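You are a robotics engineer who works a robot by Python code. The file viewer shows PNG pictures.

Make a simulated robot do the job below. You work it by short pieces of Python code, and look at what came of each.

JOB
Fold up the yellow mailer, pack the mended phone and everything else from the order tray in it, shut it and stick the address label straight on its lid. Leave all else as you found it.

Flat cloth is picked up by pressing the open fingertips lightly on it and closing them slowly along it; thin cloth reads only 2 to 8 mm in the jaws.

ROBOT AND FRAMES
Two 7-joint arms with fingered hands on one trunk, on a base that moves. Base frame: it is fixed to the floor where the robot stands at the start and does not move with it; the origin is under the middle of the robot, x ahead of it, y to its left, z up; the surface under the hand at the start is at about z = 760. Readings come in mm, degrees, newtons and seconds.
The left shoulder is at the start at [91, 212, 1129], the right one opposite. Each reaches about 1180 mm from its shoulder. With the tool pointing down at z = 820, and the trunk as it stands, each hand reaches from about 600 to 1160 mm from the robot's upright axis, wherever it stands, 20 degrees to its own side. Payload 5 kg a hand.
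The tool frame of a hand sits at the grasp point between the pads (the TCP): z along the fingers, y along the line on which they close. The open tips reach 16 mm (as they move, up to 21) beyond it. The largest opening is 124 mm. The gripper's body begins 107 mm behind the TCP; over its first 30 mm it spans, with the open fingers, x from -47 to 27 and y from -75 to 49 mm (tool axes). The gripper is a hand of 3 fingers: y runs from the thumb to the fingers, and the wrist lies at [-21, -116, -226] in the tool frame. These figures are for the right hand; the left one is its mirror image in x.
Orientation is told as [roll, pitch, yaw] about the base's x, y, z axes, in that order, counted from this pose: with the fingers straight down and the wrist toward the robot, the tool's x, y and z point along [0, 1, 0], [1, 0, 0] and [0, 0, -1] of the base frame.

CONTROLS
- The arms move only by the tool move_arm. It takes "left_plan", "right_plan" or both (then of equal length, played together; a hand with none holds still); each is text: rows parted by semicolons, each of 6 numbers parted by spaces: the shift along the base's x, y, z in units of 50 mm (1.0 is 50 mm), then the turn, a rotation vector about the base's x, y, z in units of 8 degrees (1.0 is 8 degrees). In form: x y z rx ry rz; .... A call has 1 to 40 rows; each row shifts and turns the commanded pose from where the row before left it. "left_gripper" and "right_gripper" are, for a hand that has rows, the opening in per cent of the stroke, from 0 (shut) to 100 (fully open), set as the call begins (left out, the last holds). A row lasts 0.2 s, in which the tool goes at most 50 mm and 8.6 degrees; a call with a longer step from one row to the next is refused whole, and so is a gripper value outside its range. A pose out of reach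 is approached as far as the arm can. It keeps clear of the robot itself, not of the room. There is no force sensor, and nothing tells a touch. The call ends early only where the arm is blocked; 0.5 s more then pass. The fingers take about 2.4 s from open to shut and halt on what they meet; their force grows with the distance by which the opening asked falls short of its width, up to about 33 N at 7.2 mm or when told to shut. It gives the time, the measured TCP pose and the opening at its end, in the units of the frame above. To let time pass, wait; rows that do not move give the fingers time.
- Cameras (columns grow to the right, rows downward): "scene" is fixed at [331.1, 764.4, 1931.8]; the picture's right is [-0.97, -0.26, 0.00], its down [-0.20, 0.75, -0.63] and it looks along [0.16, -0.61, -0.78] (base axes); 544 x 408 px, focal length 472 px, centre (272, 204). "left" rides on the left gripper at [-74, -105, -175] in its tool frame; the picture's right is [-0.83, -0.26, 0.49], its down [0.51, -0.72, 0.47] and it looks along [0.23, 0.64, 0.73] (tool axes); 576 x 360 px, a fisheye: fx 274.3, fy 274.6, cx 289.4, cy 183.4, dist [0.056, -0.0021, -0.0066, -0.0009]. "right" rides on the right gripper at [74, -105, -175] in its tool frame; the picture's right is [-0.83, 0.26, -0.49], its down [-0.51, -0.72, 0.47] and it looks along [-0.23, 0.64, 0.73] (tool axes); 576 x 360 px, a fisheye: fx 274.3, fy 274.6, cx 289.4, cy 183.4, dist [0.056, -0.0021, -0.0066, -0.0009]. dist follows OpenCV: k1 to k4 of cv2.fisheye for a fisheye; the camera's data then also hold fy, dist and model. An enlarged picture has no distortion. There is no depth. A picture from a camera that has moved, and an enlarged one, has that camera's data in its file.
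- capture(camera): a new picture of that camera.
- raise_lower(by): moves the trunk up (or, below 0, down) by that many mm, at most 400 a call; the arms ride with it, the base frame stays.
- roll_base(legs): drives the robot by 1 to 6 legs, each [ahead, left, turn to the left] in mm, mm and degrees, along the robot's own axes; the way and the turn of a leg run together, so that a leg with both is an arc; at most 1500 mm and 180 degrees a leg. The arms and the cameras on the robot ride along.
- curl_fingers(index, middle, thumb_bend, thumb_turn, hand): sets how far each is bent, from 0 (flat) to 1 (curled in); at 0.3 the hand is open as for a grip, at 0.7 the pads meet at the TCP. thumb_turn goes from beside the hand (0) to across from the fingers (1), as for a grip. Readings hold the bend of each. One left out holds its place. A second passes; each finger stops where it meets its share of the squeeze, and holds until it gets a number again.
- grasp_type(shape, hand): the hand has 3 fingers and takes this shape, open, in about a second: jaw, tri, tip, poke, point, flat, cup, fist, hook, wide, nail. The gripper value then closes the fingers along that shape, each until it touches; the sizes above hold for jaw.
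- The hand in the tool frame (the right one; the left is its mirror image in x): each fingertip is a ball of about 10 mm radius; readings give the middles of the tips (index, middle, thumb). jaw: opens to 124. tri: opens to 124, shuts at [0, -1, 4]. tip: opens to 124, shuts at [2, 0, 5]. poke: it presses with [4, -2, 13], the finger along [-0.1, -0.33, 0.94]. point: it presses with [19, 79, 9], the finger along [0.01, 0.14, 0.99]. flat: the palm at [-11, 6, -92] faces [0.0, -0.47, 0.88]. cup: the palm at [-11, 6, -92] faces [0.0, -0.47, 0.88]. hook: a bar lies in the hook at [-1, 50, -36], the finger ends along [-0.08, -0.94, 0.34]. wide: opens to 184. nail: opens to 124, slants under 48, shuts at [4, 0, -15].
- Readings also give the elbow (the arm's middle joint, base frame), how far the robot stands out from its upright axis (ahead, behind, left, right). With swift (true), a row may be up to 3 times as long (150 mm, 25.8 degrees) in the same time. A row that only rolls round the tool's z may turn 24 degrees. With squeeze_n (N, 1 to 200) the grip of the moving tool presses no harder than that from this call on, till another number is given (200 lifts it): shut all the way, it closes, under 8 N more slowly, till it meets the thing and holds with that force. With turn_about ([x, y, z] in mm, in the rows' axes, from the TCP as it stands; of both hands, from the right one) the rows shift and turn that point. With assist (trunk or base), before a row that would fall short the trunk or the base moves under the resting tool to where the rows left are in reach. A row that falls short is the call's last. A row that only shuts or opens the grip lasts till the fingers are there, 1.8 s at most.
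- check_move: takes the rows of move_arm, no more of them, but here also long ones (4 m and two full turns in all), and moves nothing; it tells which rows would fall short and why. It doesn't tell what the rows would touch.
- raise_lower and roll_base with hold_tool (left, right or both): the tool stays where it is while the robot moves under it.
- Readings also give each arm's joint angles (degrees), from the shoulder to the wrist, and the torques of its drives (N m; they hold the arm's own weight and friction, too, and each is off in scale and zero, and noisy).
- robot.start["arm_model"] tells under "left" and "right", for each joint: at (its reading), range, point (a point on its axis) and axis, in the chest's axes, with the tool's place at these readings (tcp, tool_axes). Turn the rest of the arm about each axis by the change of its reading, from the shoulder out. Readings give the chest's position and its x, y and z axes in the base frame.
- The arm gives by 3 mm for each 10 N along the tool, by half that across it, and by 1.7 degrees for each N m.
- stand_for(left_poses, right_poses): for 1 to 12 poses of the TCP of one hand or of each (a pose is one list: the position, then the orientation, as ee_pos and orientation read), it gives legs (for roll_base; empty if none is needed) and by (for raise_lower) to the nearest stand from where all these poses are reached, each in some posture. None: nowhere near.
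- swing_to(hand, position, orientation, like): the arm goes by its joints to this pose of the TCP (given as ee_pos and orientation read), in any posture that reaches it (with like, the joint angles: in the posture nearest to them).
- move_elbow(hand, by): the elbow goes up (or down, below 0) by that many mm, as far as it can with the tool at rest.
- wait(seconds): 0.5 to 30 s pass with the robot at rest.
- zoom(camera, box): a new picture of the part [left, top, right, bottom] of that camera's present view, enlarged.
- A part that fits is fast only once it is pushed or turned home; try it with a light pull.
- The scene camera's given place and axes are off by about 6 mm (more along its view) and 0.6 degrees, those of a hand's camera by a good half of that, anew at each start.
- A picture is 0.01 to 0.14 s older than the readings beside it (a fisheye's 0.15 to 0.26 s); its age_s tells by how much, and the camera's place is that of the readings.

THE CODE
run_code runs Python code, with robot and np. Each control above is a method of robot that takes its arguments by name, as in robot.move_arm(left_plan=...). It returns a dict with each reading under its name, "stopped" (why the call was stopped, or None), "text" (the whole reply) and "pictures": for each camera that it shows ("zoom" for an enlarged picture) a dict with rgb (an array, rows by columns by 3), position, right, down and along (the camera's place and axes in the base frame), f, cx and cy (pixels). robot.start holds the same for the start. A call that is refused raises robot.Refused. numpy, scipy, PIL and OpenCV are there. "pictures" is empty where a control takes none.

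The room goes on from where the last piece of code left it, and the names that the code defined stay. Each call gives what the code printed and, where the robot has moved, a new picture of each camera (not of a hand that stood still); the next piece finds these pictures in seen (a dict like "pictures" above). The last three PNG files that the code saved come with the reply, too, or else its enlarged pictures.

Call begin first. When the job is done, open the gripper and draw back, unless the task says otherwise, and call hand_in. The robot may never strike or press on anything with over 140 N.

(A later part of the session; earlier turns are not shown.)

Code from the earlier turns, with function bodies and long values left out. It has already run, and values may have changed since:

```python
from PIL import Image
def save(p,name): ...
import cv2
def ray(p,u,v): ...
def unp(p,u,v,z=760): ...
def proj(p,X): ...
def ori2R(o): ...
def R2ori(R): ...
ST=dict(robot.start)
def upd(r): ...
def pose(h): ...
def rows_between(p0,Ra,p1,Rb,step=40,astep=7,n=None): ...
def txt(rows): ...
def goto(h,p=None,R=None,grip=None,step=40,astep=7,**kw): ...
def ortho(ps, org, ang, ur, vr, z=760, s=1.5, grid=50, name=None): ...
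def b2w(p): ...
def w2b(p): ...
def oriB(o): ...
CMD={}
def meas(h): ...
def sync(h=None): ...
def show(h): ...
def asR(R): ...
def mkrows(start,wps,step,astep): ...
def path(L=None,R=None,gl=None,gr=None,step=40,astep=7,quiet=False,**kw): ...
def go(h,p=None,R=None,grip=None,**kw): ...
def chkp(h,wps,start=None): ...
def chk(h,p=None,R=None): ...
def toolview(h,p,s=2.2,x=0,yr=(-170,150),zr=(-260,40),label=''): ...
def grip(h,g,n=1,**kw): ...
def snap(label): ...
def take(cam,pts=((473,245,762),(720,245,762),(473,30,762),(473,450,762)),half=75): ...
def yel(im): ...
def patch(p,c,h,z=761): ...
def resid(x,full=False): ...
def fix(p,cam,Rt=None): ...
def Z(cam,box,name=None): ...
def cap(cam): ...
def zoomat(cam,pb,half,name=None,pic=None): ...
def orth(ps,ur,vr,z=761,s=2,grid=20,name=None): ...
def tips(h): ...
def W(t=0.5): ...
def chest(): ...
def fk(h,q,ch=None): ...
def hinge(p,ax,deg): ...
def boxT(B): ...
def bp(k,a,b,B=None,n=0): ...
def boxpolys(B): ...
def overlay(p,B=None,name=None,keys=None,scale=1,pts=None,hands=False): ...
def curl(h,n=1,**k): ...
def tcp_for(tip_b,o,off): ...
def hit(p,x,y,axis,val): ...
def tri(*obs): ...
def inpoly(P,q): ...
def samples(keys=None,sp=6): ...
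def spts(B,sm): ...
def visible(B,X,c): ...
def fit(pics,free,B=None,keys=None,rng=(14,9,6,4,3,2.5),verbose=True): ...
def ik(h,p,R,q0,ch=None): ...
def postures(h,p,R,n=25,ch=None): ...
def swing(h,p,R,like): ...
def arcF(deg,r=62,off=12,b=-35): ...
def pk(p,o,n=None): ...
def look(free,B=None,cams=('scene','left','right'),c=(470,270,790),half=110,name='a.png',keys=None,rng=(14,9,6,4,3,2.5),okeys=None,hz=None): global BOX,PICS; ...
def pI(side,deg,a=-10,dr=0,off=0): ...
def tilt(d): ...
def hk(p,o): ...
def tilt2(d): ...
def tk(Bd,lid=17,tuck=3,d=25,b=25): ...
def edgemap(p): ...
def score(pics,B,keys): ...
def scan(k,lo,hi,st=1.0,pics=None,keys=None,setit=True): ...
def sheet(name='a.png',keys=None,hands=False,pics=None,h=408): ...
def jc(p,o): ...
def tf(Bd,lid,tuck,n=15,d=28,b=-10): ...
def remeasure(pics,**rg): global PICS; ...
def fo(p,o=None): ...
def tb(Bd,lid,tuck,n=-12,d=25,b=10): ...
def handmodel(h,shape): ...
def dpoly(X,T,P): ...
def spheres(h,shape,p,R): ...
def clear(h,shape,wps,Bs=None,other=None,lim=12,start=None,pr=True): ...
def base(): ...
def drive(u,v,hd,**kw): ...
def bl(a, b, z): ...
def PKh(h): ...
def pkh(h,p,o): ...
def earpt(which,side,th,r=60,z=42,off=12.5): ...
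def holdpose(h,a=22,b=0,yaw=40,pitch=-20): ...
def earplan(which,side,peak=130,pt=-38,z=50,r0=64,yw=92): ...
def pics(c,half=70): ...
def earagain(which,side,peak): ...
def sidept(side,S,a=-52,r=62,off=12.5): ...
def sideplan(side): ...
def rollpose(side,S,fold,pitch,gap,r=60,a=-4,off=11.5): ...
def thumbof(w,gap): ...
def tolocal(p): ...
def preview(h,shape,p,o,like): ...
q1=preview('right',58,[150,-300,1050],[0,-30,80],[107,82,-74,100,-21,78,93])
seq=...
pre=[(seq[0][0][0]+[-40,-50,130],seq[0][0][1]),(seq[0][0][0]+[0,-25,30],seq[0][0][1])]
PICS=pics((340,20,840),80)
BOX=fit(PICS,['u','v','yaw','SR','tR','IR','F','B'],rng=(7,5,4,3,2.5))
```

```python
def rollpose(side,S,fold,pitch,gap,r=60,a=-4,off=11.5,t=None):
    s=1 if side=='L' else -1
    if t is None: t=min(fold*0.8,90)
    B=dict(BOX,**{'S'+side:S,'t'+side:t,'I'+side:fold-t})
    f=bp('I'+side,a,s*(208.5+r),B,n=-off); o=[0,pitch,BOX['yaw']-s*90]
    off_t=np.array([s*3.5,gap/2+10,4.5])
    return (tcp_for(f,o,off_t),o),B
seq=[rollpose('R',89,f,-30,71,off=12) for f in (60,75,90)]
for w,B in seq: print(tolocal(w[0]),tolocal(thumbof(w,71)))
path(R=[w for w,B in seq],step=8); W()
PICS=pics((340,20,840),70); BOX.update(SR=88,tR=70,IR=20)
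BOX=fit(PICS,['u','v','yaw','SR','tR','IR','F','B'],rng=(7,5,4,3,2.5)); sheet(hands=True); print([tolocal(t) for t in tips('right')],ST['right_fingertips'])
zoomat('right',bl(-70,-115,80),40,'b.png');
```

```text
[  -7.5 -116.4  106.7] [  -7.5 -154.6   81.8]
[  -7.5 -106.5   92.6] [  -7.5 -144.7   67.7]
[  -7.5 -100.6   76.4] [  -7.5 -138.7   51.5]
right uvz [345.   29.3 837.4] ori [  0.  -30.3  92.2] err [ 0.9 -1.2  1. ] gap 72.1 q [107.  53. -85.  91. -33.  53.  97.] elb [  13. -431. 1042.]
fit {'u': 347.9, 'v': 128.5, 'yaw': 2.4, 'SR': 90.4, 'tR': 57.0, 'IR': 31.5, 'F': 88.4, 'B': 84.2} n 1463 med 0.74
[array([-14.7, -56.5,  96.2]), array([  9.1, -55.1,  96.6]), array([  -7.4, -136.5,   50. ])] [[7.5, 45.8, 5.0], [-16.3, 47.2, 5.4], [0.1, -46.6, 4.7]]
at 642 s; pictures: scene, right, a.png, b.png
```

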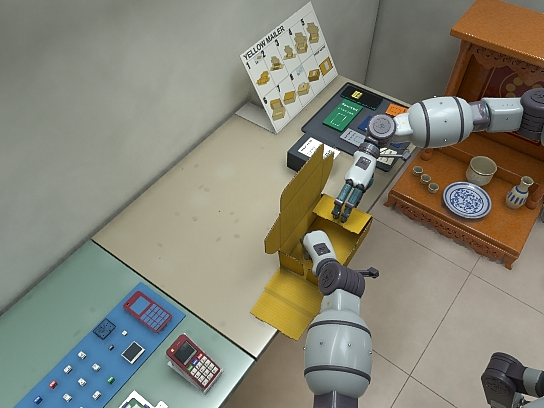

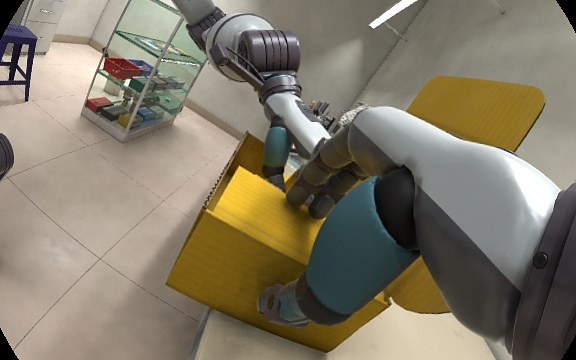

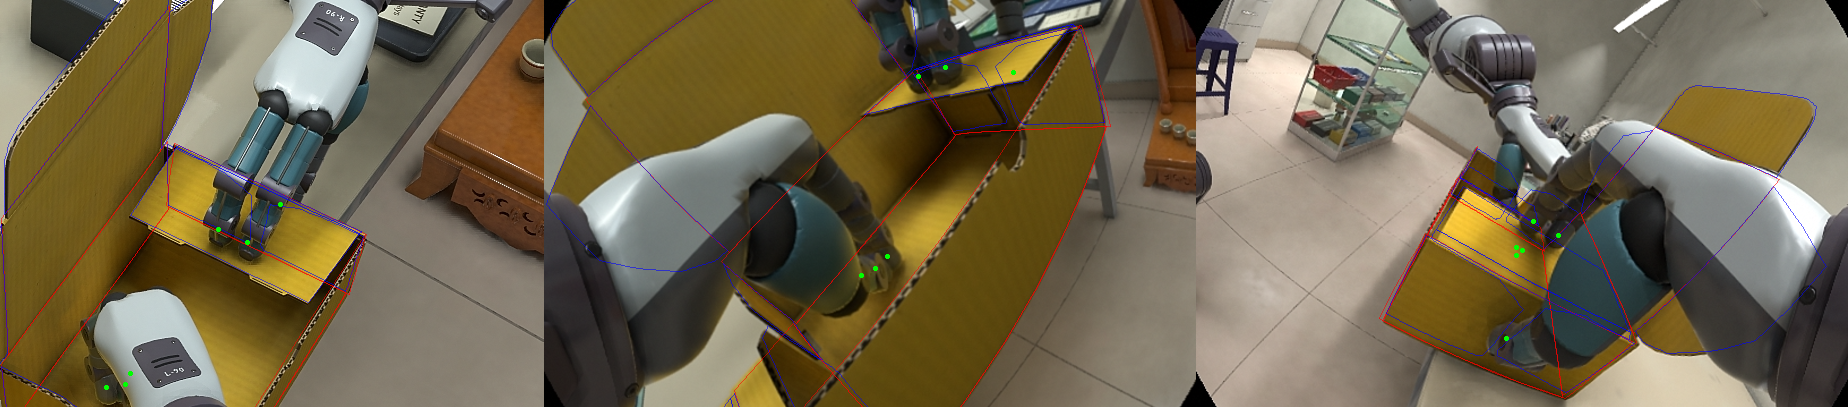

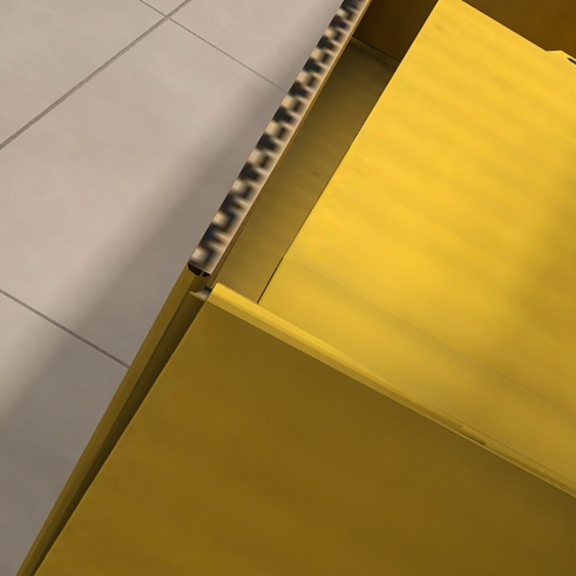

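```python
BOX['v']=130.7
def pinchpose(side,phi,r,zt,a=-4,tb_=135.5):
    s=1 if side=='L' else -1; fold=90+phi; t=min(60+phi*0.6,90)
    B=dict(BOX,**{'S'+side:90,'t'+side:t,'I'+side:fold-t})
    f=tolocal(bp('I'+side,a,s*(208.5+r),B,n=-11.8)); th=np.array([a,s*tb_,zt])
    d=f-th; dist=np.hypot(d[1],d[2]); pitch=-np.degrees(np.arctan2(d[2],abs(d[1]))); o=[0,pitch,BOX['yaw']-s*90]
    mid=(f+th)/2
    return (tcp_for(bl(*mid),o,[s*3.5,0,4.7]),o),dist-20.7,B
def pinchplan(side):
    return [pinchpose(side,p,r,z) for p,r,z in ((8,60,46),(16,60,41),(24,60,36),(32,59,32),(40,59,28),(48,58,26),(56,57,25),(64,56,24.5),(71,56,24),(78,55,25),(84,55,26))]
PP=pinchplan('R')
prev=CMD['right']
for w,g,B in PP:
    print(tolocal(w[0]),round(w[1][1],1),round(g,1),clear('right',max(g,0)/1.23,[w],[B],other=(0,),start=(w[0],asR(w[1])),lim=4,pr=False))
lastg=71.3
for w,g,B in PP[:6]:
    kw={}
    if abs(g-lastg)>=3.2: kw['gr']=g/1.23; lastg=g
    path(R=[w+(2,)],quiet=True,**kw); print(round(g,1),ST['right_finger_gap'],meas('right')[0]-CMD['right'][0])
W(); PICS=pics((340,20,820),70); BOX.update(SR=90,tR=88,IR=50)
BOX=fit(PICS,['SR','tR','IR','F','B'],rng=(7,5,4,3,2.5)); sheet(hands=True); print([tolocal(t) for t in tips('right')],ST['right_fingertips'])
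```

```text
[ -7.5 -98.1  70.3] -27.0 67.9 {'eFR': (3.1, 'ttip', 0), 'SR': (0.8, 'ttip', 0), 'IR': (-0.8, 'mtip', 0)}
[ -7.5 -97.9  63.4] -24.6 66.2 {'eFR': (2.9, 'ttip', 0), 'SR': (0.6, 'ttip', 0), 'IR': (-0.9, 'mtip', 0)}
[ -7.5 -98.4  56.5] -22.5 63.6 {'eFR': (2.8, 'ttip', 0), 'SR': (0.5, 'ttip', 0), 'IR': (-1.1, 'itip', 0)}
[ -7.5 -99.8  50.5] -20.7 59.1 {'eFR': (2.6, 'ttip', 0), 'SR': (0.3, 'ttip', 0), 'IR': (-1.4, 'itip', 0)}
[  -7.5 -101.4   44.5] -18.6 54.5 {'eFR': (2.4, 'ttip', 0), 'SR': (0.1, 'ttip', 0), 'IR': (-1.7, 'itip', 0)}
[  -7.5 -103.8   40.1] -16.2 48.1 {'eFR': (2.2, 'ttip', 0), 'SR': (-0.1, 'ttip', 0), 'IR': (-1.9, 'itip', 0)}
[  -7.5 -106.5   36.9] -13.7 41.2 {'eFR': (1.9, 'ttip', 0), 'SR': (-0.4, 'ttip', 0), 'IR': (-2.2, 'itip', 0)}
[  -7.5 -109.6   34.4] -11.2 34.0 {'eFR': (1.7, 'ttip', 0), 'SR': (-0.6, 'ttip', 0), 'IR': (-2.5, 'itip', 0)}
[  -7.5 -112.3   32.2] -8.5 27.7 {'eFR': (1.4, 'ttip', 0), 'SR': (-0.9, 'ttip', 0), 'IR': (-2.7, 'itip', 0)}
[  -7.5 -115.2   31.7] -5.4 21.0 {'eFR': (1.2, 'ttip', 0), 'SR': (-1.1, 'ttip', 0), 'IR': (-2.9, 'itip', 0)}
[  -7.5 -117.6   31.1] -1.3 15.3 {'eFR': (0.9, 'ttip', 0), 'eBR': (2.6, 'mtip', 0), 'SR': (-1.4, 'ttip', 0), 'IR': (-3.1, 'itip', 0)}
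67.9 68.1 [ 1.4 -0.2  0.1]
66.2 69.3 [-0.2 -0.1  1.1]
63.6 63.7 [ 1.4 -0.9  0.6]
59.1 59.2 [ 1.7 -0.2  1.2]
54.5 51.8 [2.3 0.6 0.2]
48.1 46.9 [ 1.4  0.5 -0.3]
fit {'SR': 85.8, 'tR': 79.4, 'IR': 57.4, 'F': 88.4, 'B': 86.5} n 1310 med 0.67
[array([-14.7, -71.3,  43.1]), array([  8.8, -70.1,  43.6]), array([  -5.6, -133.4,   27.1])] [[8.6, 31.8, 5.6], [-14.9, 33.1, 5.4], [-0.5, -32.3, 3.5]]
at 648 s; pictures: scene, right, a.png
```

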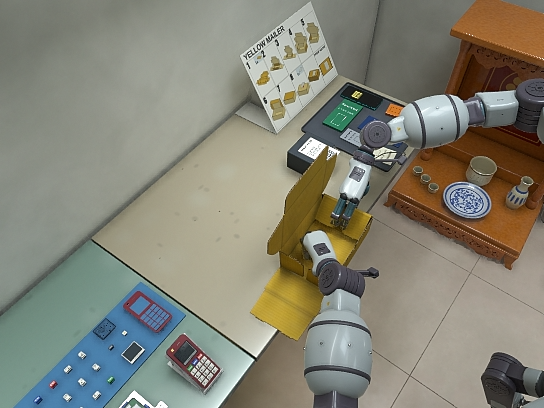

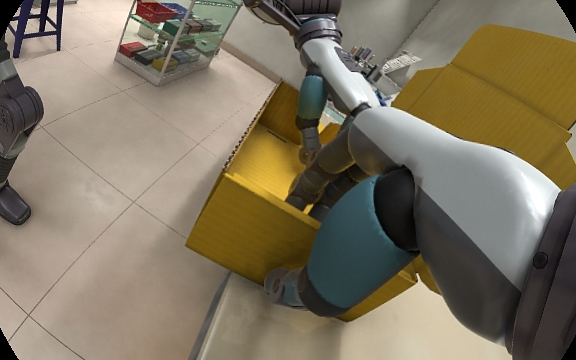

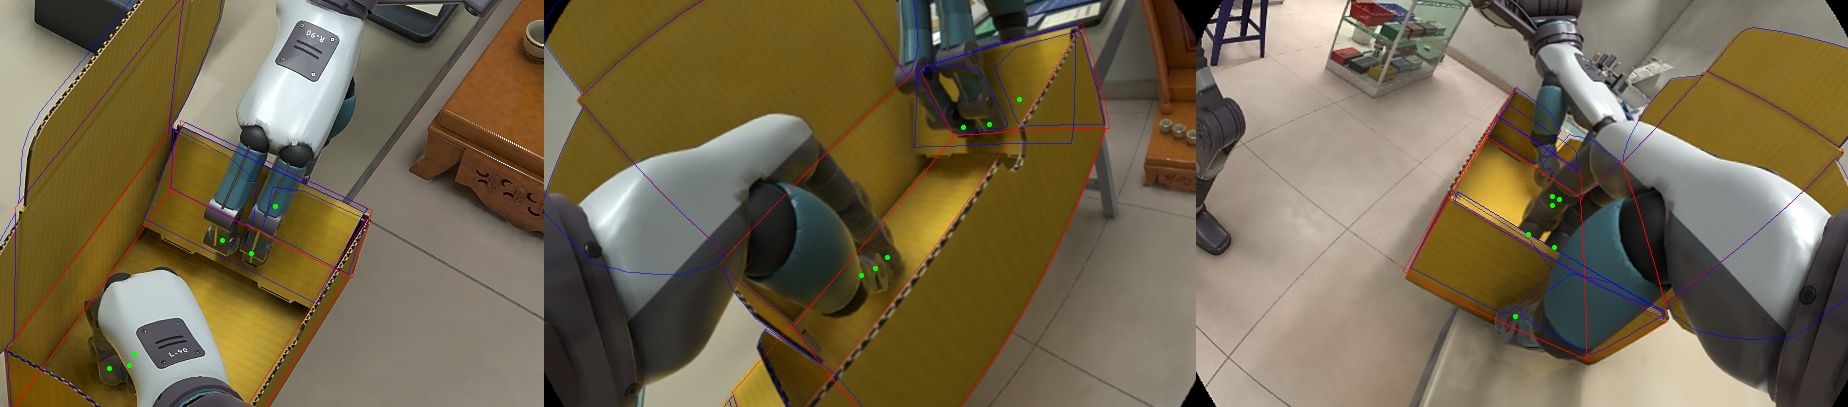

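```python
for w,g,B in PP[6:]:
    path(R=[w+(2,)],quiet=True,gr=g/1.23); print(round(g,1),ST['right_finger_gap'],meas('right')[0]-CMD['right'][0],np.array(ST['right_joint torques']))
W(); ims=[overlay(zoomat('left',bl(0,-112,5),35),keys=[])]; print([tolocal(t) for t in tips('right')])
o=[0,0,BOX['yaw']+90]
path(R=[(tcp_for(bl(-4,-119.5,27),o,[-3.5,0,4.7]),o,3)],gr=4); grip('right',0,3); W(); print(ST['right_finger_gap'],[tolocal(t) for t in tips('right')])
ims.append(overlay(zoomat('left',bl(0,-112,5),35),keys=[])); ims.append(cv2.resize(zoomat('scene',bl(0,-112,20),45)['rgb'],(768,576)))
Image.fromarray(np.hstack(ims)).save('a.png')
```

```text
41.2 37.1 [ 1.9 -2.8 -0.6] [37.6 -0.4 18.6  3.3  1.5 -1.1  0.2]
34.0 33.1 [1.7 0.  0.1] [37.4  1.6 16.6  3.   1.4 -0.8  0.2]
27.7 26.9 [ 2.7 -1.1  1.5] [38.7  0.3 18.2  1.7  1.3 -1.1 -0. ]
21.0 23.0 [ 1.1 -0.3  0.2] [36.1  4.4 14.9 -1.3 -0.4 -0.2  0. ]
15.3 20.6 [1.  3.9 4.6] [36.   5.3 13.1 -1.8 -0.7  0.7 -0.1]
[array([-14.5, -94.4,  32.8]), array([ 10.3, -94.2,  32.9]), array([  -6.2, -132.8,   32.4])]
right uvz [346.9  15.1 794.2] ori [ 0.2 -1.  92.5] err [1.5 4.1 2.5] gap 20.2 q [ 123.   47. -103.   94.  -59.   53.  121.] elb [  62. -400. 1120.]
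19.4 [array([-15.2, -99.2,  31.4]), array([  7.3, -97.6,  33.3]), array([  -7.6, -133.6,   31.9])]
at 656 s; pictures: scene, right, a.png
```

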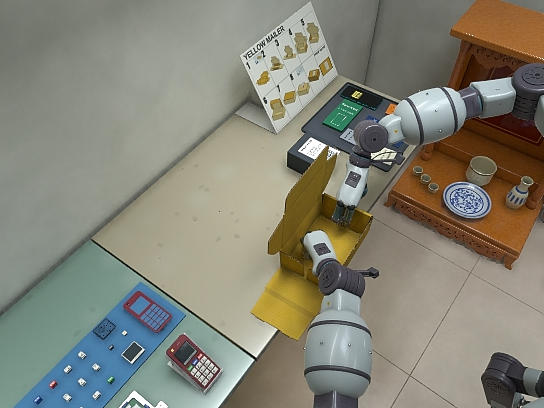

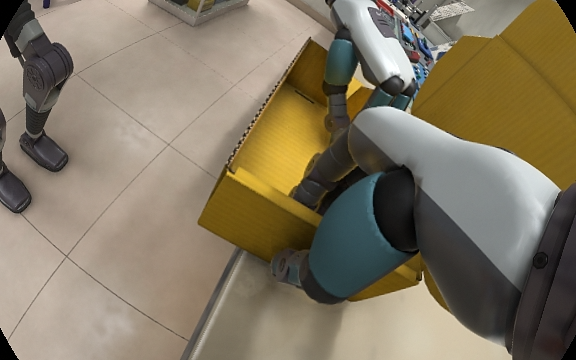

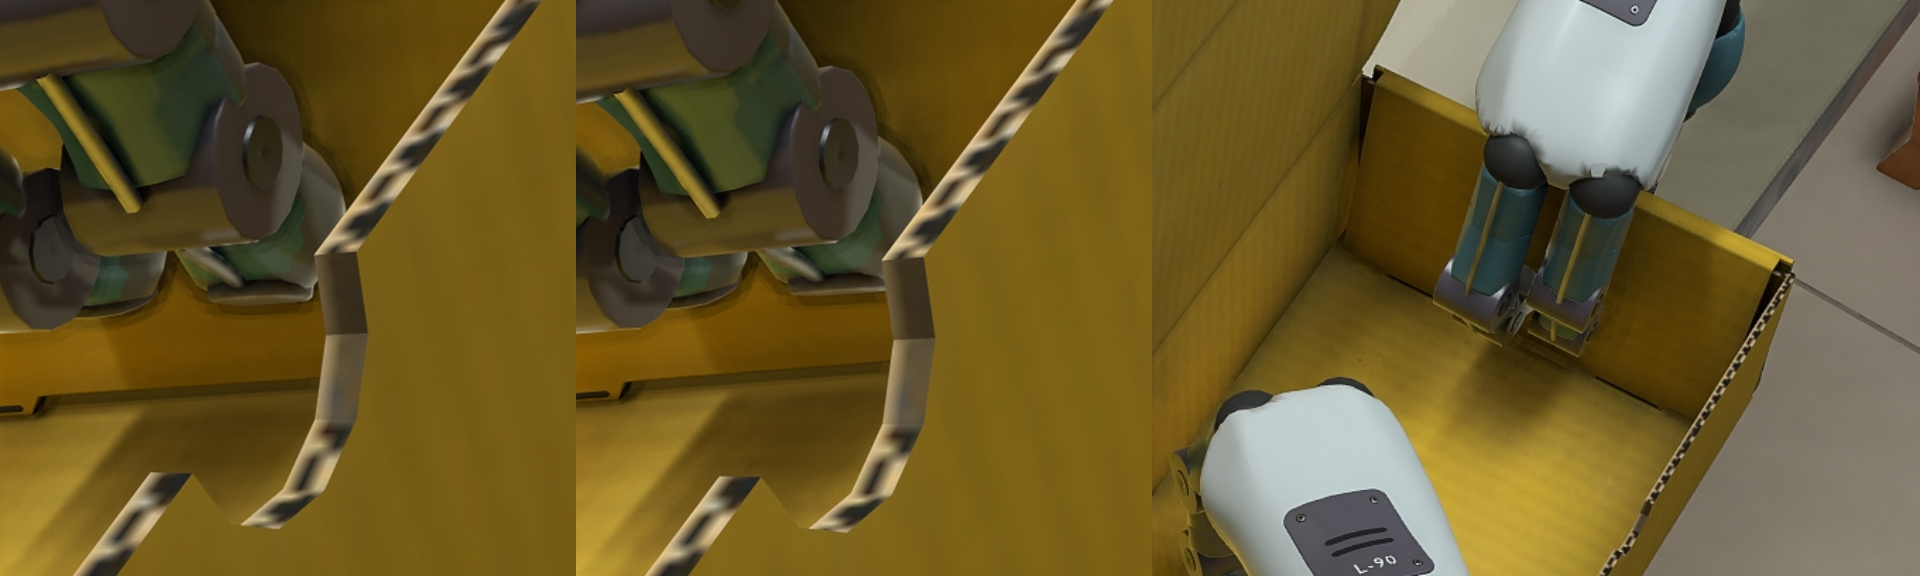

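```python
pl=zoomat('left',bl(45,-110,5),28); psn=zoomat('scene',bl(0,-112,20),45)
slots=[bl(a,b,3) for a in (25,58,-25,-58) for b in (-115,-119.5)]
Image.fromarray(np.hstack([overlay(pl,keys=['floor'],pts=slots),overlay(psn,keys=['floor'],pts=slots,scale=576/408)])).save('a.png')
print(ST['right_fingertips'],ST['right_bend'],ST['right_joint torques']); show('left'); show('right')
```

```text
[[7.7, 17.1, 3.9], [-14.8, 18.7, 1.9], [0.1, -17.3, 2.9]] [0.66, 0.67, 0.64, 1.0] [37.96, 4.26, 14.06, -2.46, -0.84, 0.1, -0.06]
left uvz [365.8 180.1 776.6] ori [  0.  -20.5 -33.9] err [ 2.4 -1.1  6.6] gap 0.0 q [ 87.  47. -68. 116.  30. -46.  42.] elb [ -9. 678. 932.]
right uvz [345.3  14.2 795. ] ori [ 0.1 -0.8 92.5] err [-0.1  3.2  3.3] gap 19.4 q [ 123.   47. -103.   94.  -59.   53.  121.] elb [  62. -400. 1120.]
at 657 s; pictures: a.png
```

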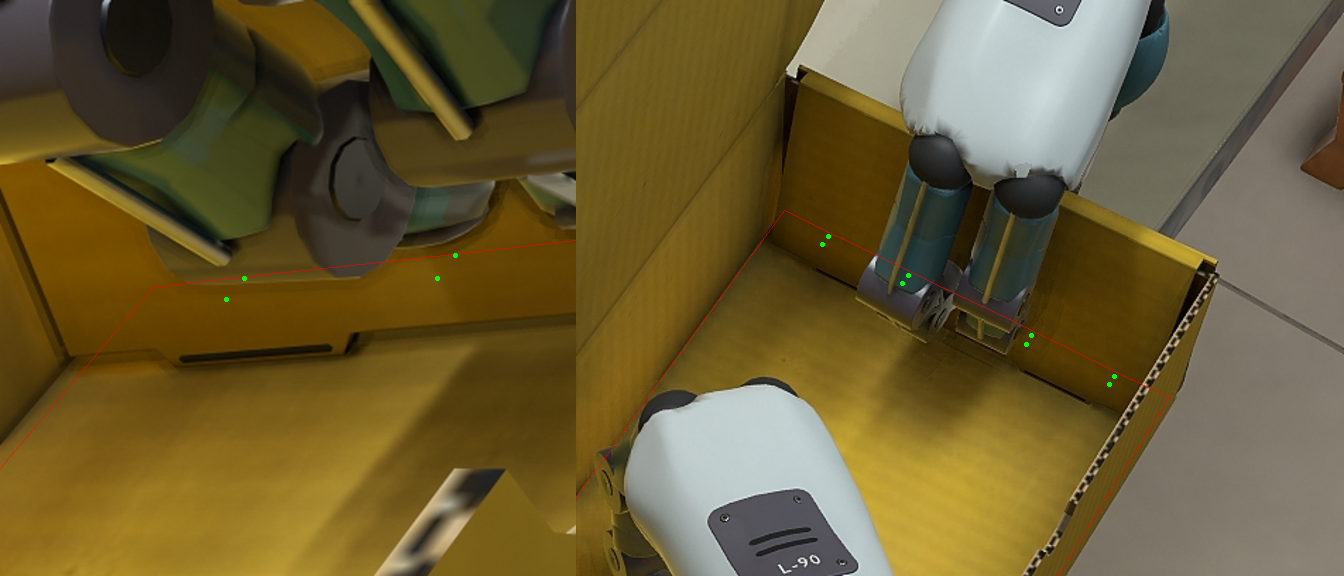

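```python
P,Rm=meas('right'); th=tips('right')[2]; off=Rm.T@(th-P)
for pt in (-4,-8,-12):
    o=[0,pt,BOX['yaw']+90]
    path(R=[(tcp_for(th+[0,-1,0.5],o,off),o,3)],gr=0,quiet=True); W()
    print(pt,ST['right_finger_gap'],meas('right')[0]-CMD['right'][0],[tolocal(t) for t in tips('right')])
    if ST['right_finger_gap']<13: break
pl=zoomat('left',bl(45,-110,5),28); psn=zoomat('scene',bl(0,-112,20),45)
Image.fromarray(np.hstack([overlay(pl,keys=['floor'],pts=slots),overlay(psn,keys=['floor'],pts=slots,scale=576/408)])).save('a.png')
```

```text
-4 11.5 [ 2.2 -3.1 -1.6] [array([ -12.4, -109.5,   32.6]), array([   9.6, -109.1,   33.5]), array([  -5.4, -132.9,   32.3])]
at 659 s; pictures: scene, right, a.png
```

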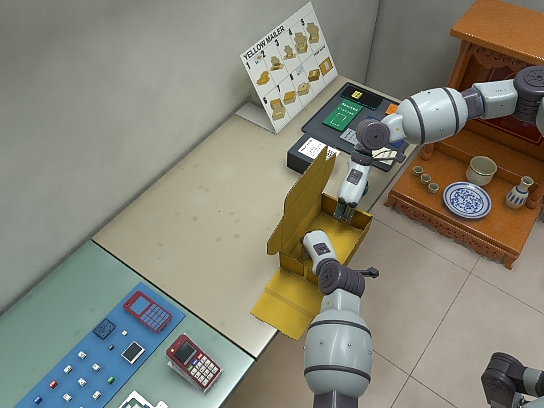

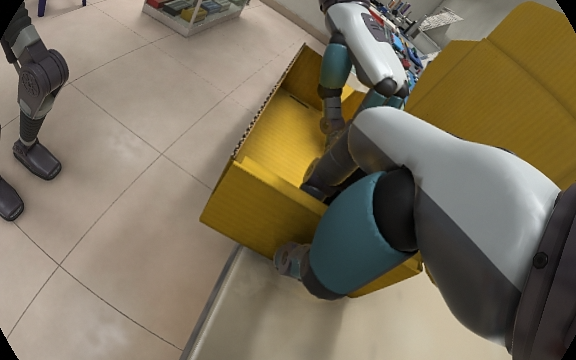

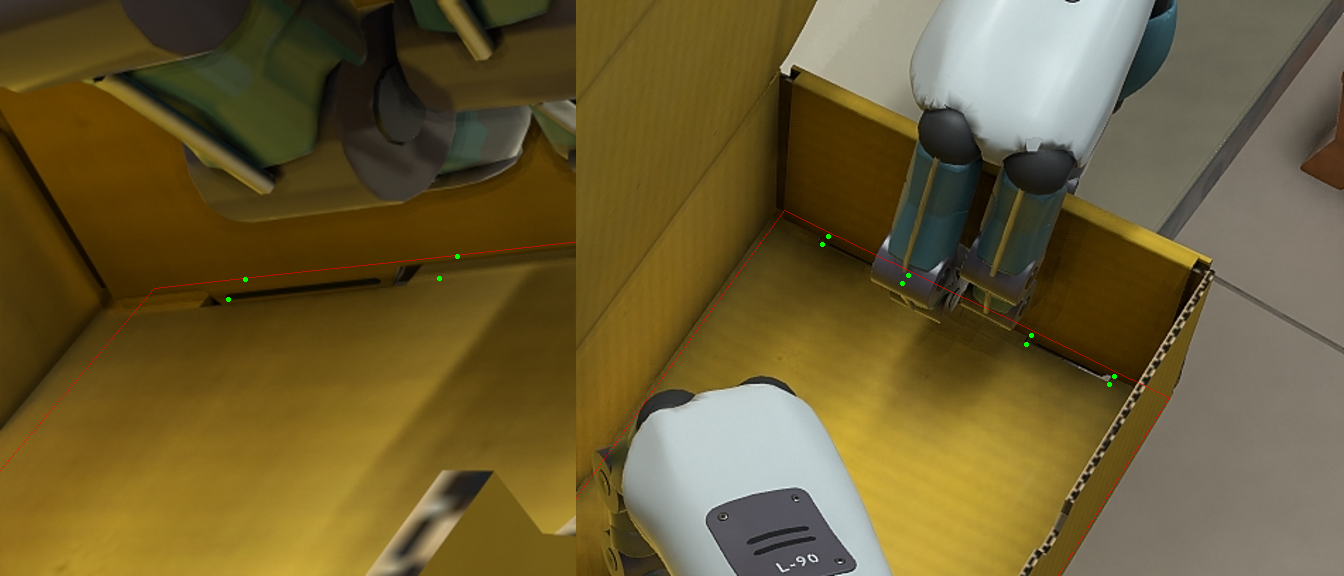

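```python
P,Rm=meas('right'); th=tips('right')[2]; off=Rm.T@(th-P); o=[0,0,BOX['yaw']+90]
path(R=[(tcp_for(th+[0,0,-1.5],o,off),o,3)],gr=0); W()
grip('right',28,4); W(); 
go('right',CMD['right'][0]+[0,0,85],step=15); go('right',bl(-30,-230,190),[0,-15,70]); W(2)
BOX.update(SR=90,tR=90,IR=90,eFR=90,eBR=90)
pl=zoomat('left',bl(45,-110,5),28); psn=zoomat('scene',bl(0,-112,20),45)
Image.fromarray(np.hstack([overlay(pl,keys=['floor'],pts=slots),overlay(psn,keys=[],scale=576/408)])).save('a.png')
PICS=pics((340,130,820),90); scan('F',82,96); scan('B',80,96); scan('lid',-8,12); scan('SR',80,96); scan('eFL',80,100); scan('eBL',80,100); sheet('b.png')
```

```text
right uvz [349.3   9.3 793.3] ori [-0.1 -0.1 92.4] err [ 1.8 -0.8  0.7] gap 10.2 q [ 123.   47. -103.   94.  -59.   53.  121.] elb [  59. -396. 1119.]
right uvz [346.3  10.5 876.9] ori [-0.2  0.2 92.5] err [-1.2  0.5 -0.7] gap 35.9 q [ 130.   48. -102.   96.  -57.   58.  125.] elb [  53. -404. 1158.]
right uvz [330.  -99.6 948.9] ori [  0.1 -15.2  69.9] err [ 2.4  0.8 -1.1] gap 35.9 q [133.  68. -99. 106. -51.  47. 132.] elb [ -82. -508. 1151.]
F [(88.0, 17.5), (82.0, 13.0)]
B [(83.0, 15.4), (86.0, 15.1)]
lid [(10.0, 9.0), (1.0, 5.4)]
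SR [(90.0, 20.7)]
eFL [(91.0, 13.3), (99.0, 11.1), (81.0, 9.7)]
eBL [(90.0, 21.0), (98.0, 17.6)]
at 668 s; pictures: scene, right, a.png, b.png
```

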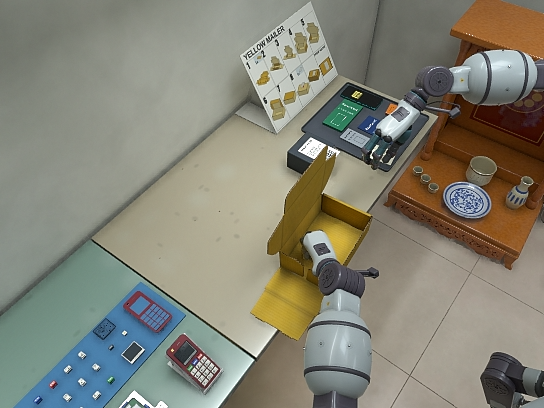

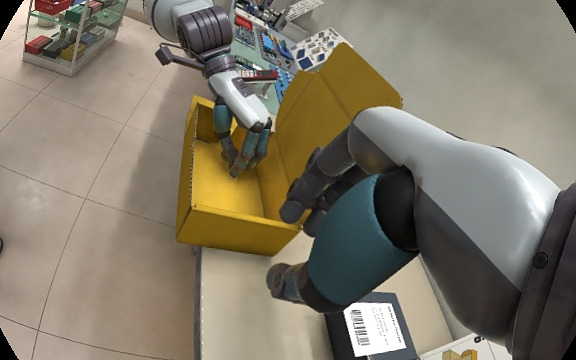

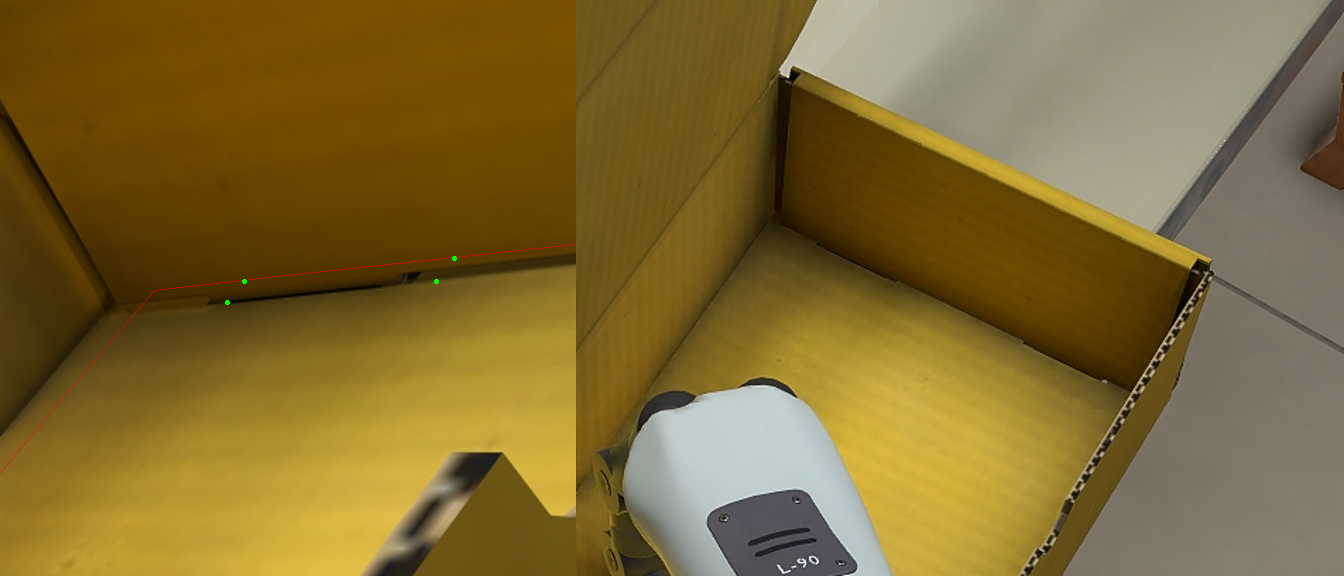

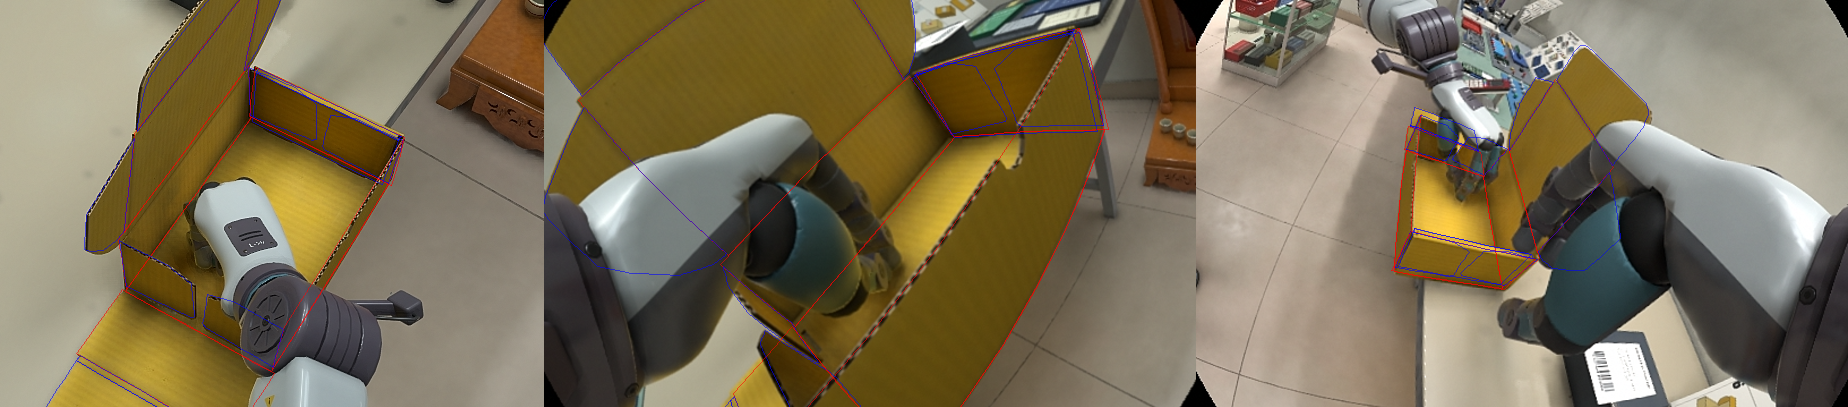

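```python
BOX.update(B=87,lid=4,F=88)
hpL,hoL=CMD['left']
wp=[(hpL+[-3,0,35],None),(hpL+[-45,40,160],None),(bl(-110,260,190),[0,-30,-25])]
clear('left',0,wp,other=(28,)); print(chkp('left',wp)); path(L=wp,step=25)
grip('right',0,6)
hp,ho=holdpose('right',b=-50,a=18,yaw=35)
wpH=[(hp+[-45,-40,160],ho),(hp+[0,0,25],ho)]
clear('right',0,wpH+[(hp,ho)],other=(0,)); c=chkp('right',wpH+[(hp,ho)]); print(c)
if not c.startswith('every'):
    ho=[0,-15,BOX['yaw']+55]; wpH=[(hp+[-45,-40,160],ho),(hp+[0,0,25],ho)]
    clear('right',0,wpH+[(hp,ho)],other=(0,)); c=chkp('right',wpH+[(hp,ho)]); print(c)
if c.startswith('every'):
    path(R=wpH,step=25); go('right',hp-[0,0,10],ho,step=6)
upd(robot.grasp_type(shape='poke',hand='left')); W(1.5)
look(['u','v','yaw'],c=(360,200,820),half=110,rng=(5,4,3),keys=['floor','SL','IL','F'])
```

```text
clear left {'floor': (0.5, 'ttip', 0), 'table': (2.7, 'ttip', 0)}
every row is in reach
left uvz [224.5 385.5 948.4] ori [ -0.  -30.3 -25.1] err [-2.5 -0.4 -1.6] gap 0.0 q [ 83.  88. -56. 142.  32. -33.  58.] elb [-253.  828. 1113.]
clear right {'floor': (0.7, 'ttip', 2), 'table': (2.9, 'ttip', 2)}
every row is in reach
right uvz [367.6  81.7 802.9] ori [  0.4 -20.1  37.5] err [-0.4  0.2 -1.1] gap 0.1 q [  54.    8.   -9.  116. -147.   79.  165.] elb [ -97. -137.  693.]
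right uvz [368.   80.5 778.7] ori [  0.1 -20.5  37.5] err [ 0.1 -1.   9.7] gap 0.1 q [  52.    8.   -8.  115. -147.   76.  163.] elb [-114. -132.  688.]
fit {'u': 348.4, 'v': 129.3, 'yaw': 2.6} n 811 med 0.82
at 686 s; pictures: scene, right, left, a.png
```

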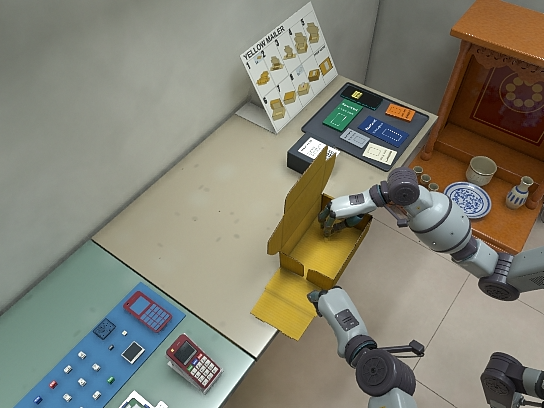

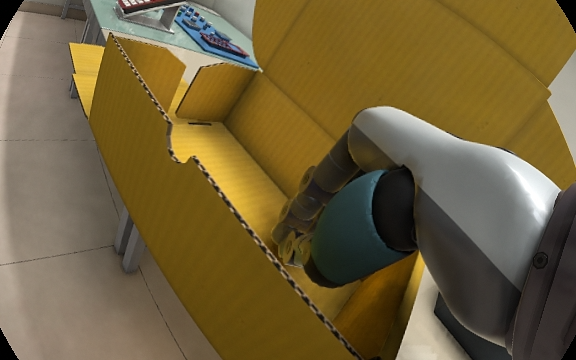

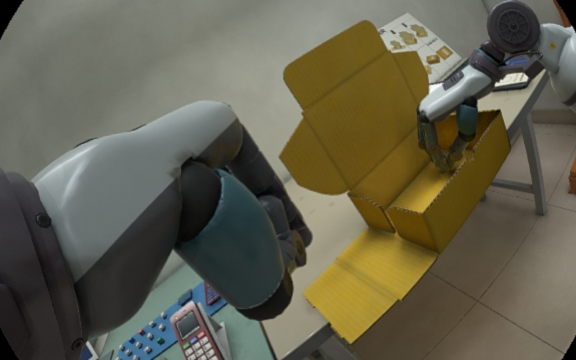

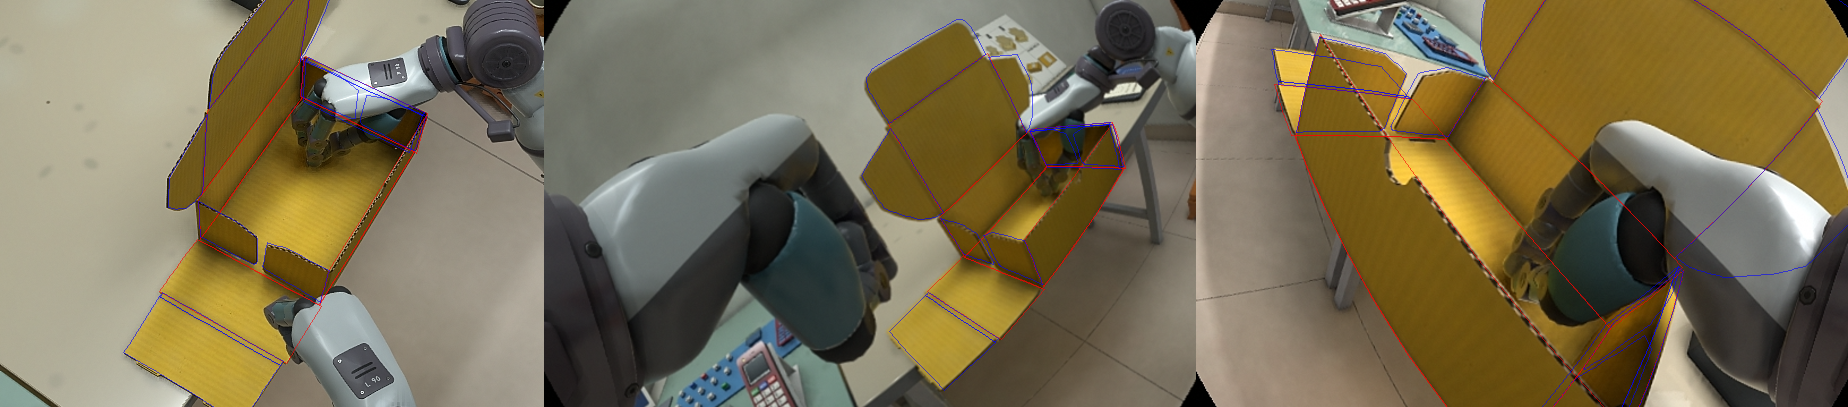

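```python
def sideplan(side):
    h='left' if side=='L' else 'right'; s=1 if side=='L' else -1; k='S'+side
    o=lambda pt,yw:[0,pt,BOX['yaw']-s*yw]
    pre=[pkh(h,bl(-135,s*200,60),o(-75,12)),pkh(h,bl(-115,s*188,-26),o(-100,10)),pkh(h,sidept(side,-11,a=-64),o(-100,10))]
    A=[(0,-100,10,-64),(12,-100,12,-64),(25,-100,16,-64),(38,-100,22,-62),(50,-96,26,-60),(62,-92,30,-57),(75,-88,32,-54),(88,-84,34,-52)]
    fold=[pkh(h,sidept(side,S_,a=a,r=62,off=13 if S_<70 else 12),o(pt,yw)) for S_,pt,yw,a in A]
    back=[pkh(h,sidept(side,S_,a=a,r=60,off=14),o(pt,yw)) for S_,pt,yw,a in ((72,-88,32,-56),(55,-94,28,-62),(36,-98,22,-72))]+[pkh(h,bl(-140,s*205,20),o(-90,20))]
    return h,pre,fold,back,[BOX]*3+[dict(BOX,**{k:x[0]}) for x in A]+[dict(BOX,**{k:x}) for x in (72,55,47,47)]
h,pre,fold,back,Bs=sideplan('L'); clear(h,'poke',pre+fold+back,Bs,other=(0,)); c=chkp(h,pre+fold+back); print(c)
if c.startswith('every'):
    path(L=pre[:2],step=25); path(L=pre[2:]+fold,step=9); W()
    PICS=pics((340,250,820),80); BOX.update(SL=84,IL=0)
    BOX=fit(PICS,['u','v','yaw','SL','IL','F'],rng=(7,5,4,3,2.5)); sheet(hands=True)
    path(L=back,step=12); W(); PICS=pics((340,250,820),80); BOX.update(SL=47,IL=4); scan('SL',35,65); scan('IL',-10,15)
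```

```text
clear left {'SL': (-5.9, 'i2', 3), 'tL': (2.0, 'i2', 6), 'IL': (6.2, 'i2', 6), 'eFL': (5.0, 'itip', 10)}
left hand would fall short: row 1, 2, 3, 4, 5 (row 1: joint 4 at its end (1 is at the shoulder); short by 6.0 mm and 2.0 degrees; another posture of the arm reaches the last pose; with assist the robot looks for a place from which the rows are in reach)
at 686 s; pictures: scene
```

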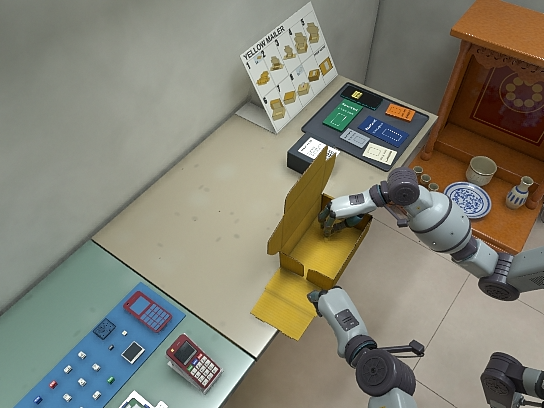

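```python
pre=[pkh(h,bl(-125,250,90),[0,-35,-25]),pkh(h,bl(-135,215,15),[0,-65,-12])]+pre[1:]
Bs=[BOX]+Bs
clear(h,'poke',pre+fold+back,Bs,other=(0,)); c=chkp(h,pre+fold+back); print(c)
if c.startswith('every'):
    path(L=pre[:3],step=25); path(L=pre[3:]+fold,step=9); W()
    PICS=pics((340,250,820),80); BOX.update(SL=84,IL=0)
    BOX=fit(PICS,['u','v','yaw','SL','IL','F'],rng=(7,5,4,3,2.5)); sheet(hands=True)
    path(L=back,step=12); W(); PICS=pics((340,250,820),80); BOX.update(SL=47,IL=4); scan('SL',35,65); scan('IL',-10,15)
```

```text
clear left {'SL': (-5.9, 'i2', 4), 'tL': (2.0, 'i2', 7), 'IL': (6.2, 'i2', 7), 'eFL': (5.0, 'itip', 11)}
every row is in reach
left uvz [221.4 315.3 732.8] ori [-179.3  -79.9  172.1] err [ 0.  -1.7 -0.1] gap 0.0 q [  49.   48.  -69.  102. -115.  -86.  135.] elb [-198.  680.  793.]
left uvz [288.8 269.6 822.9] ori [ -1.2 -83.9 -30. ] err [-0.2 -0.6 -0.1] gap 0.0 q [  63.   59.  -70.  114. -105.  -54.  150.] elb [-152.  741.  890.]
fit {'u': 348.8, 'v': 131.7, 'yaw': 2.6, 'SL': 89.6, 'IL': -3.0, 'F': 88.5} n 1452 med 0.78
left uvz [196.6 332.  778.5] ori [-63.3 -89.8  46.1] err [ 0.1 -1.4 -1.1] gap 0.0 q [  50.   61.  -71.  116. -109.  -75.  139.] elb [-214.  748.  873.]
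SL [(57.0, 13.5), (54.0, 13.5), (65.0, 11.7)]
IL [(-7.0, 12.2), (15.0, 8.3), (10.0, 7.5)]
at 699 s; pictures: scene, left, a.png
```

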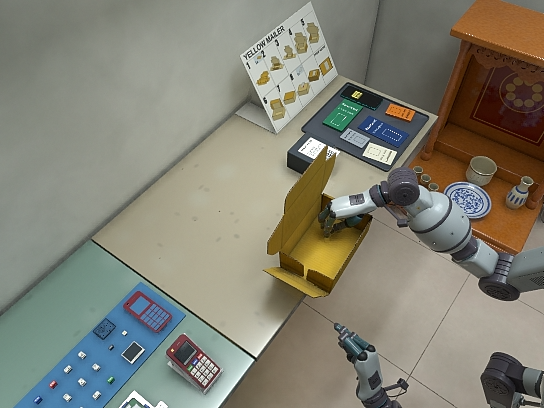

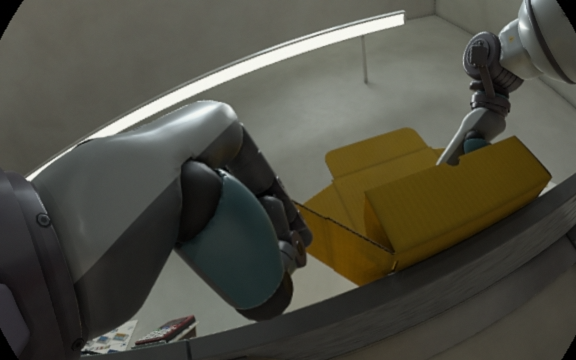

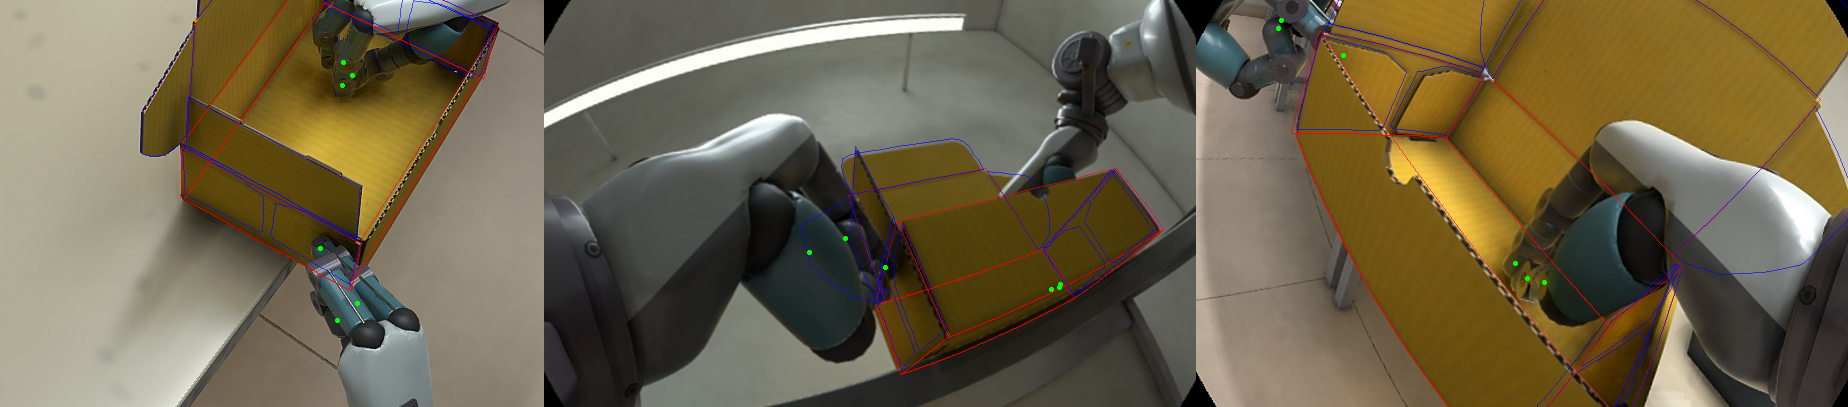

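```python
BOX.update(SL=54,IL=0,tL=0); BOX=fit(PICS,['u','v','yaw','SL','IL'],rng=(4,3,2.5))
S0=BOX['SL']
via=[(bl(-140,270,30),[0,-60,-12]),(bl(-125,320,100),[0,-35,-25]),(bl(-90,350,130),[0,-35,-60])]
seq=[rollpose('L',S_,f,pt,72,off=of) for S_,f,pt,of in ((S0,0,-35,45),(S0,0,-35,20),(62,5,-35,15),(70,10,-34,13),(78,14,-33,12),(86,20,-32,12),(89,30,-30,12),(89,45,-30,12),(89,60,-30,12),(89,75,-30,12),(89,90,-30,12))]
pre=[(seq[0][0][0]+[0,25,30],seq[0][0][1])]
clear('left','poke',via,other=(0,),lim=25)
clear('left',58,via[-1:]+pre+[w for w,B in seq],[BOX]*2+[B for w,B in seq],other=(0,),lim=20,start=(via[-1][0],asR(via[-1][1])))
c=chkp('left',via+pre+[w for w,B in seq[::2]]+[pinchplan('L')[-1][0]]); print(c)
if c.startswith('every'):
    path(L=via,step=25); upd(robot.grasp_type(shape='jaw',hand='left')); grip('left',58,8); W(); print(ST['left_fingertips'])
    path(L=pre,step=25)
```

```text
fit {'u': 348.8, 'v': 130.3, 'yaw': 2.6, 'SL': 52.8, 'IL': 2.9} n 1645 med 0.64
clear left {}
clear left {'IL': (-1.9, 'm2', 4), 'SL': (3.1, 'ttip', 12), 'tL': (12.1, 'ttip', 11), 'eFL': (7.5, 'ttip', 12), 'eBL': (10.5, 'ttip', 12)}
every row is in reach
left uvz [243.4 473.8 886.8] ori [ -0.  -35.  -59.8] err [ 0.5 -2.  -3.2] gap 0.0 q [ 98.  89. -78. 113. -19.  34.  93.] elb [-251.  830. 1110.]
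[[-8.2, 45.2, 4.1], [16.0, 45.0, 4.8], [-0.4, -46.2, 3.9]]
left uvz [325.6 440.4 854.7] ori [  0.1 -35.1 -87.4] err [-2.6 -1.4 -2. ] gap 71.6 q [102.  66. -79.  85. -24.  67.  87.] elb [ -82.  773. 1048.]
at 711 s; pictures: scene, left
```

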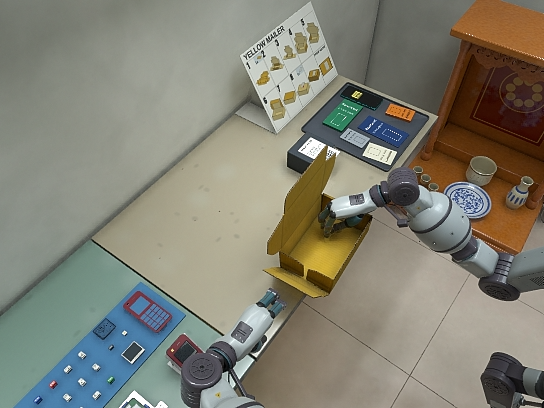

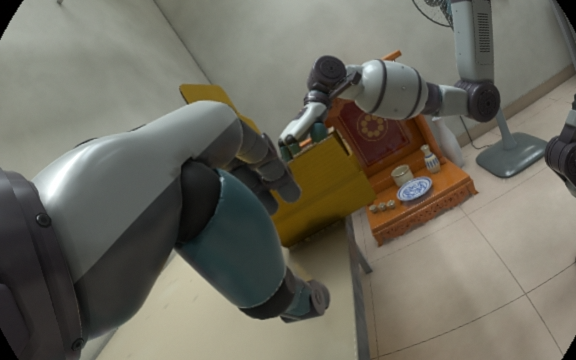

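```python
path(L=[w for w,B in seq[:7]],step=9); W()
PICS=pics((340,240,840),70); BOX.update(SL=88,tL=25,IL=6); sheet('b.png',hands=True)
path(L=[w for w,B in seq[7:]],step=9); W()
PICS=pics((340,240,840),70); BOX.update(SL=89,tL=62,IL=28)
BOX=fit(PICS,['SL','tL','IL','F','B'],rng=(7,5,4,3,2.5)); sheet(hands=True); print([tolocal(t) for t in tips('left')],ST['left_fingertips'])
```

```text
left uvz [334.3 274.  882.5] ori [  0.3 -30.2 -87.4] err [-0.3 -1.4 -2.5] gap 71.3 q [110.  58. -84.  97. -34.  50. 104.] elb [ -19.  737. 1057.]
left uvz [338.6 228.3 833.8] ori [  0.3 -30.2 -87.4] err [ 1.9 -2.6 -2.4] gap 72.2 q [108.  53. -86.  96. -35.  45. 102.] elb [   6.  711. 1041.]
fit {'SL': 88.3, 'tL': 122.3, 'IL': -33.4, 'F': 88.0, 'B': 85.6} n 1414 med 0.76
[array([-14.7,  56.1,  91.9]), array([10.2, 56.6, 92.4]), array([ -6. , 136.2,  46.8])] [[-9.1, 45.8, 4.9], [15.8, 45.6, 4.3], [-0.4, -46.2, 3.9]]
at 719 s; pictures: scene, left, b.png, a.png
```

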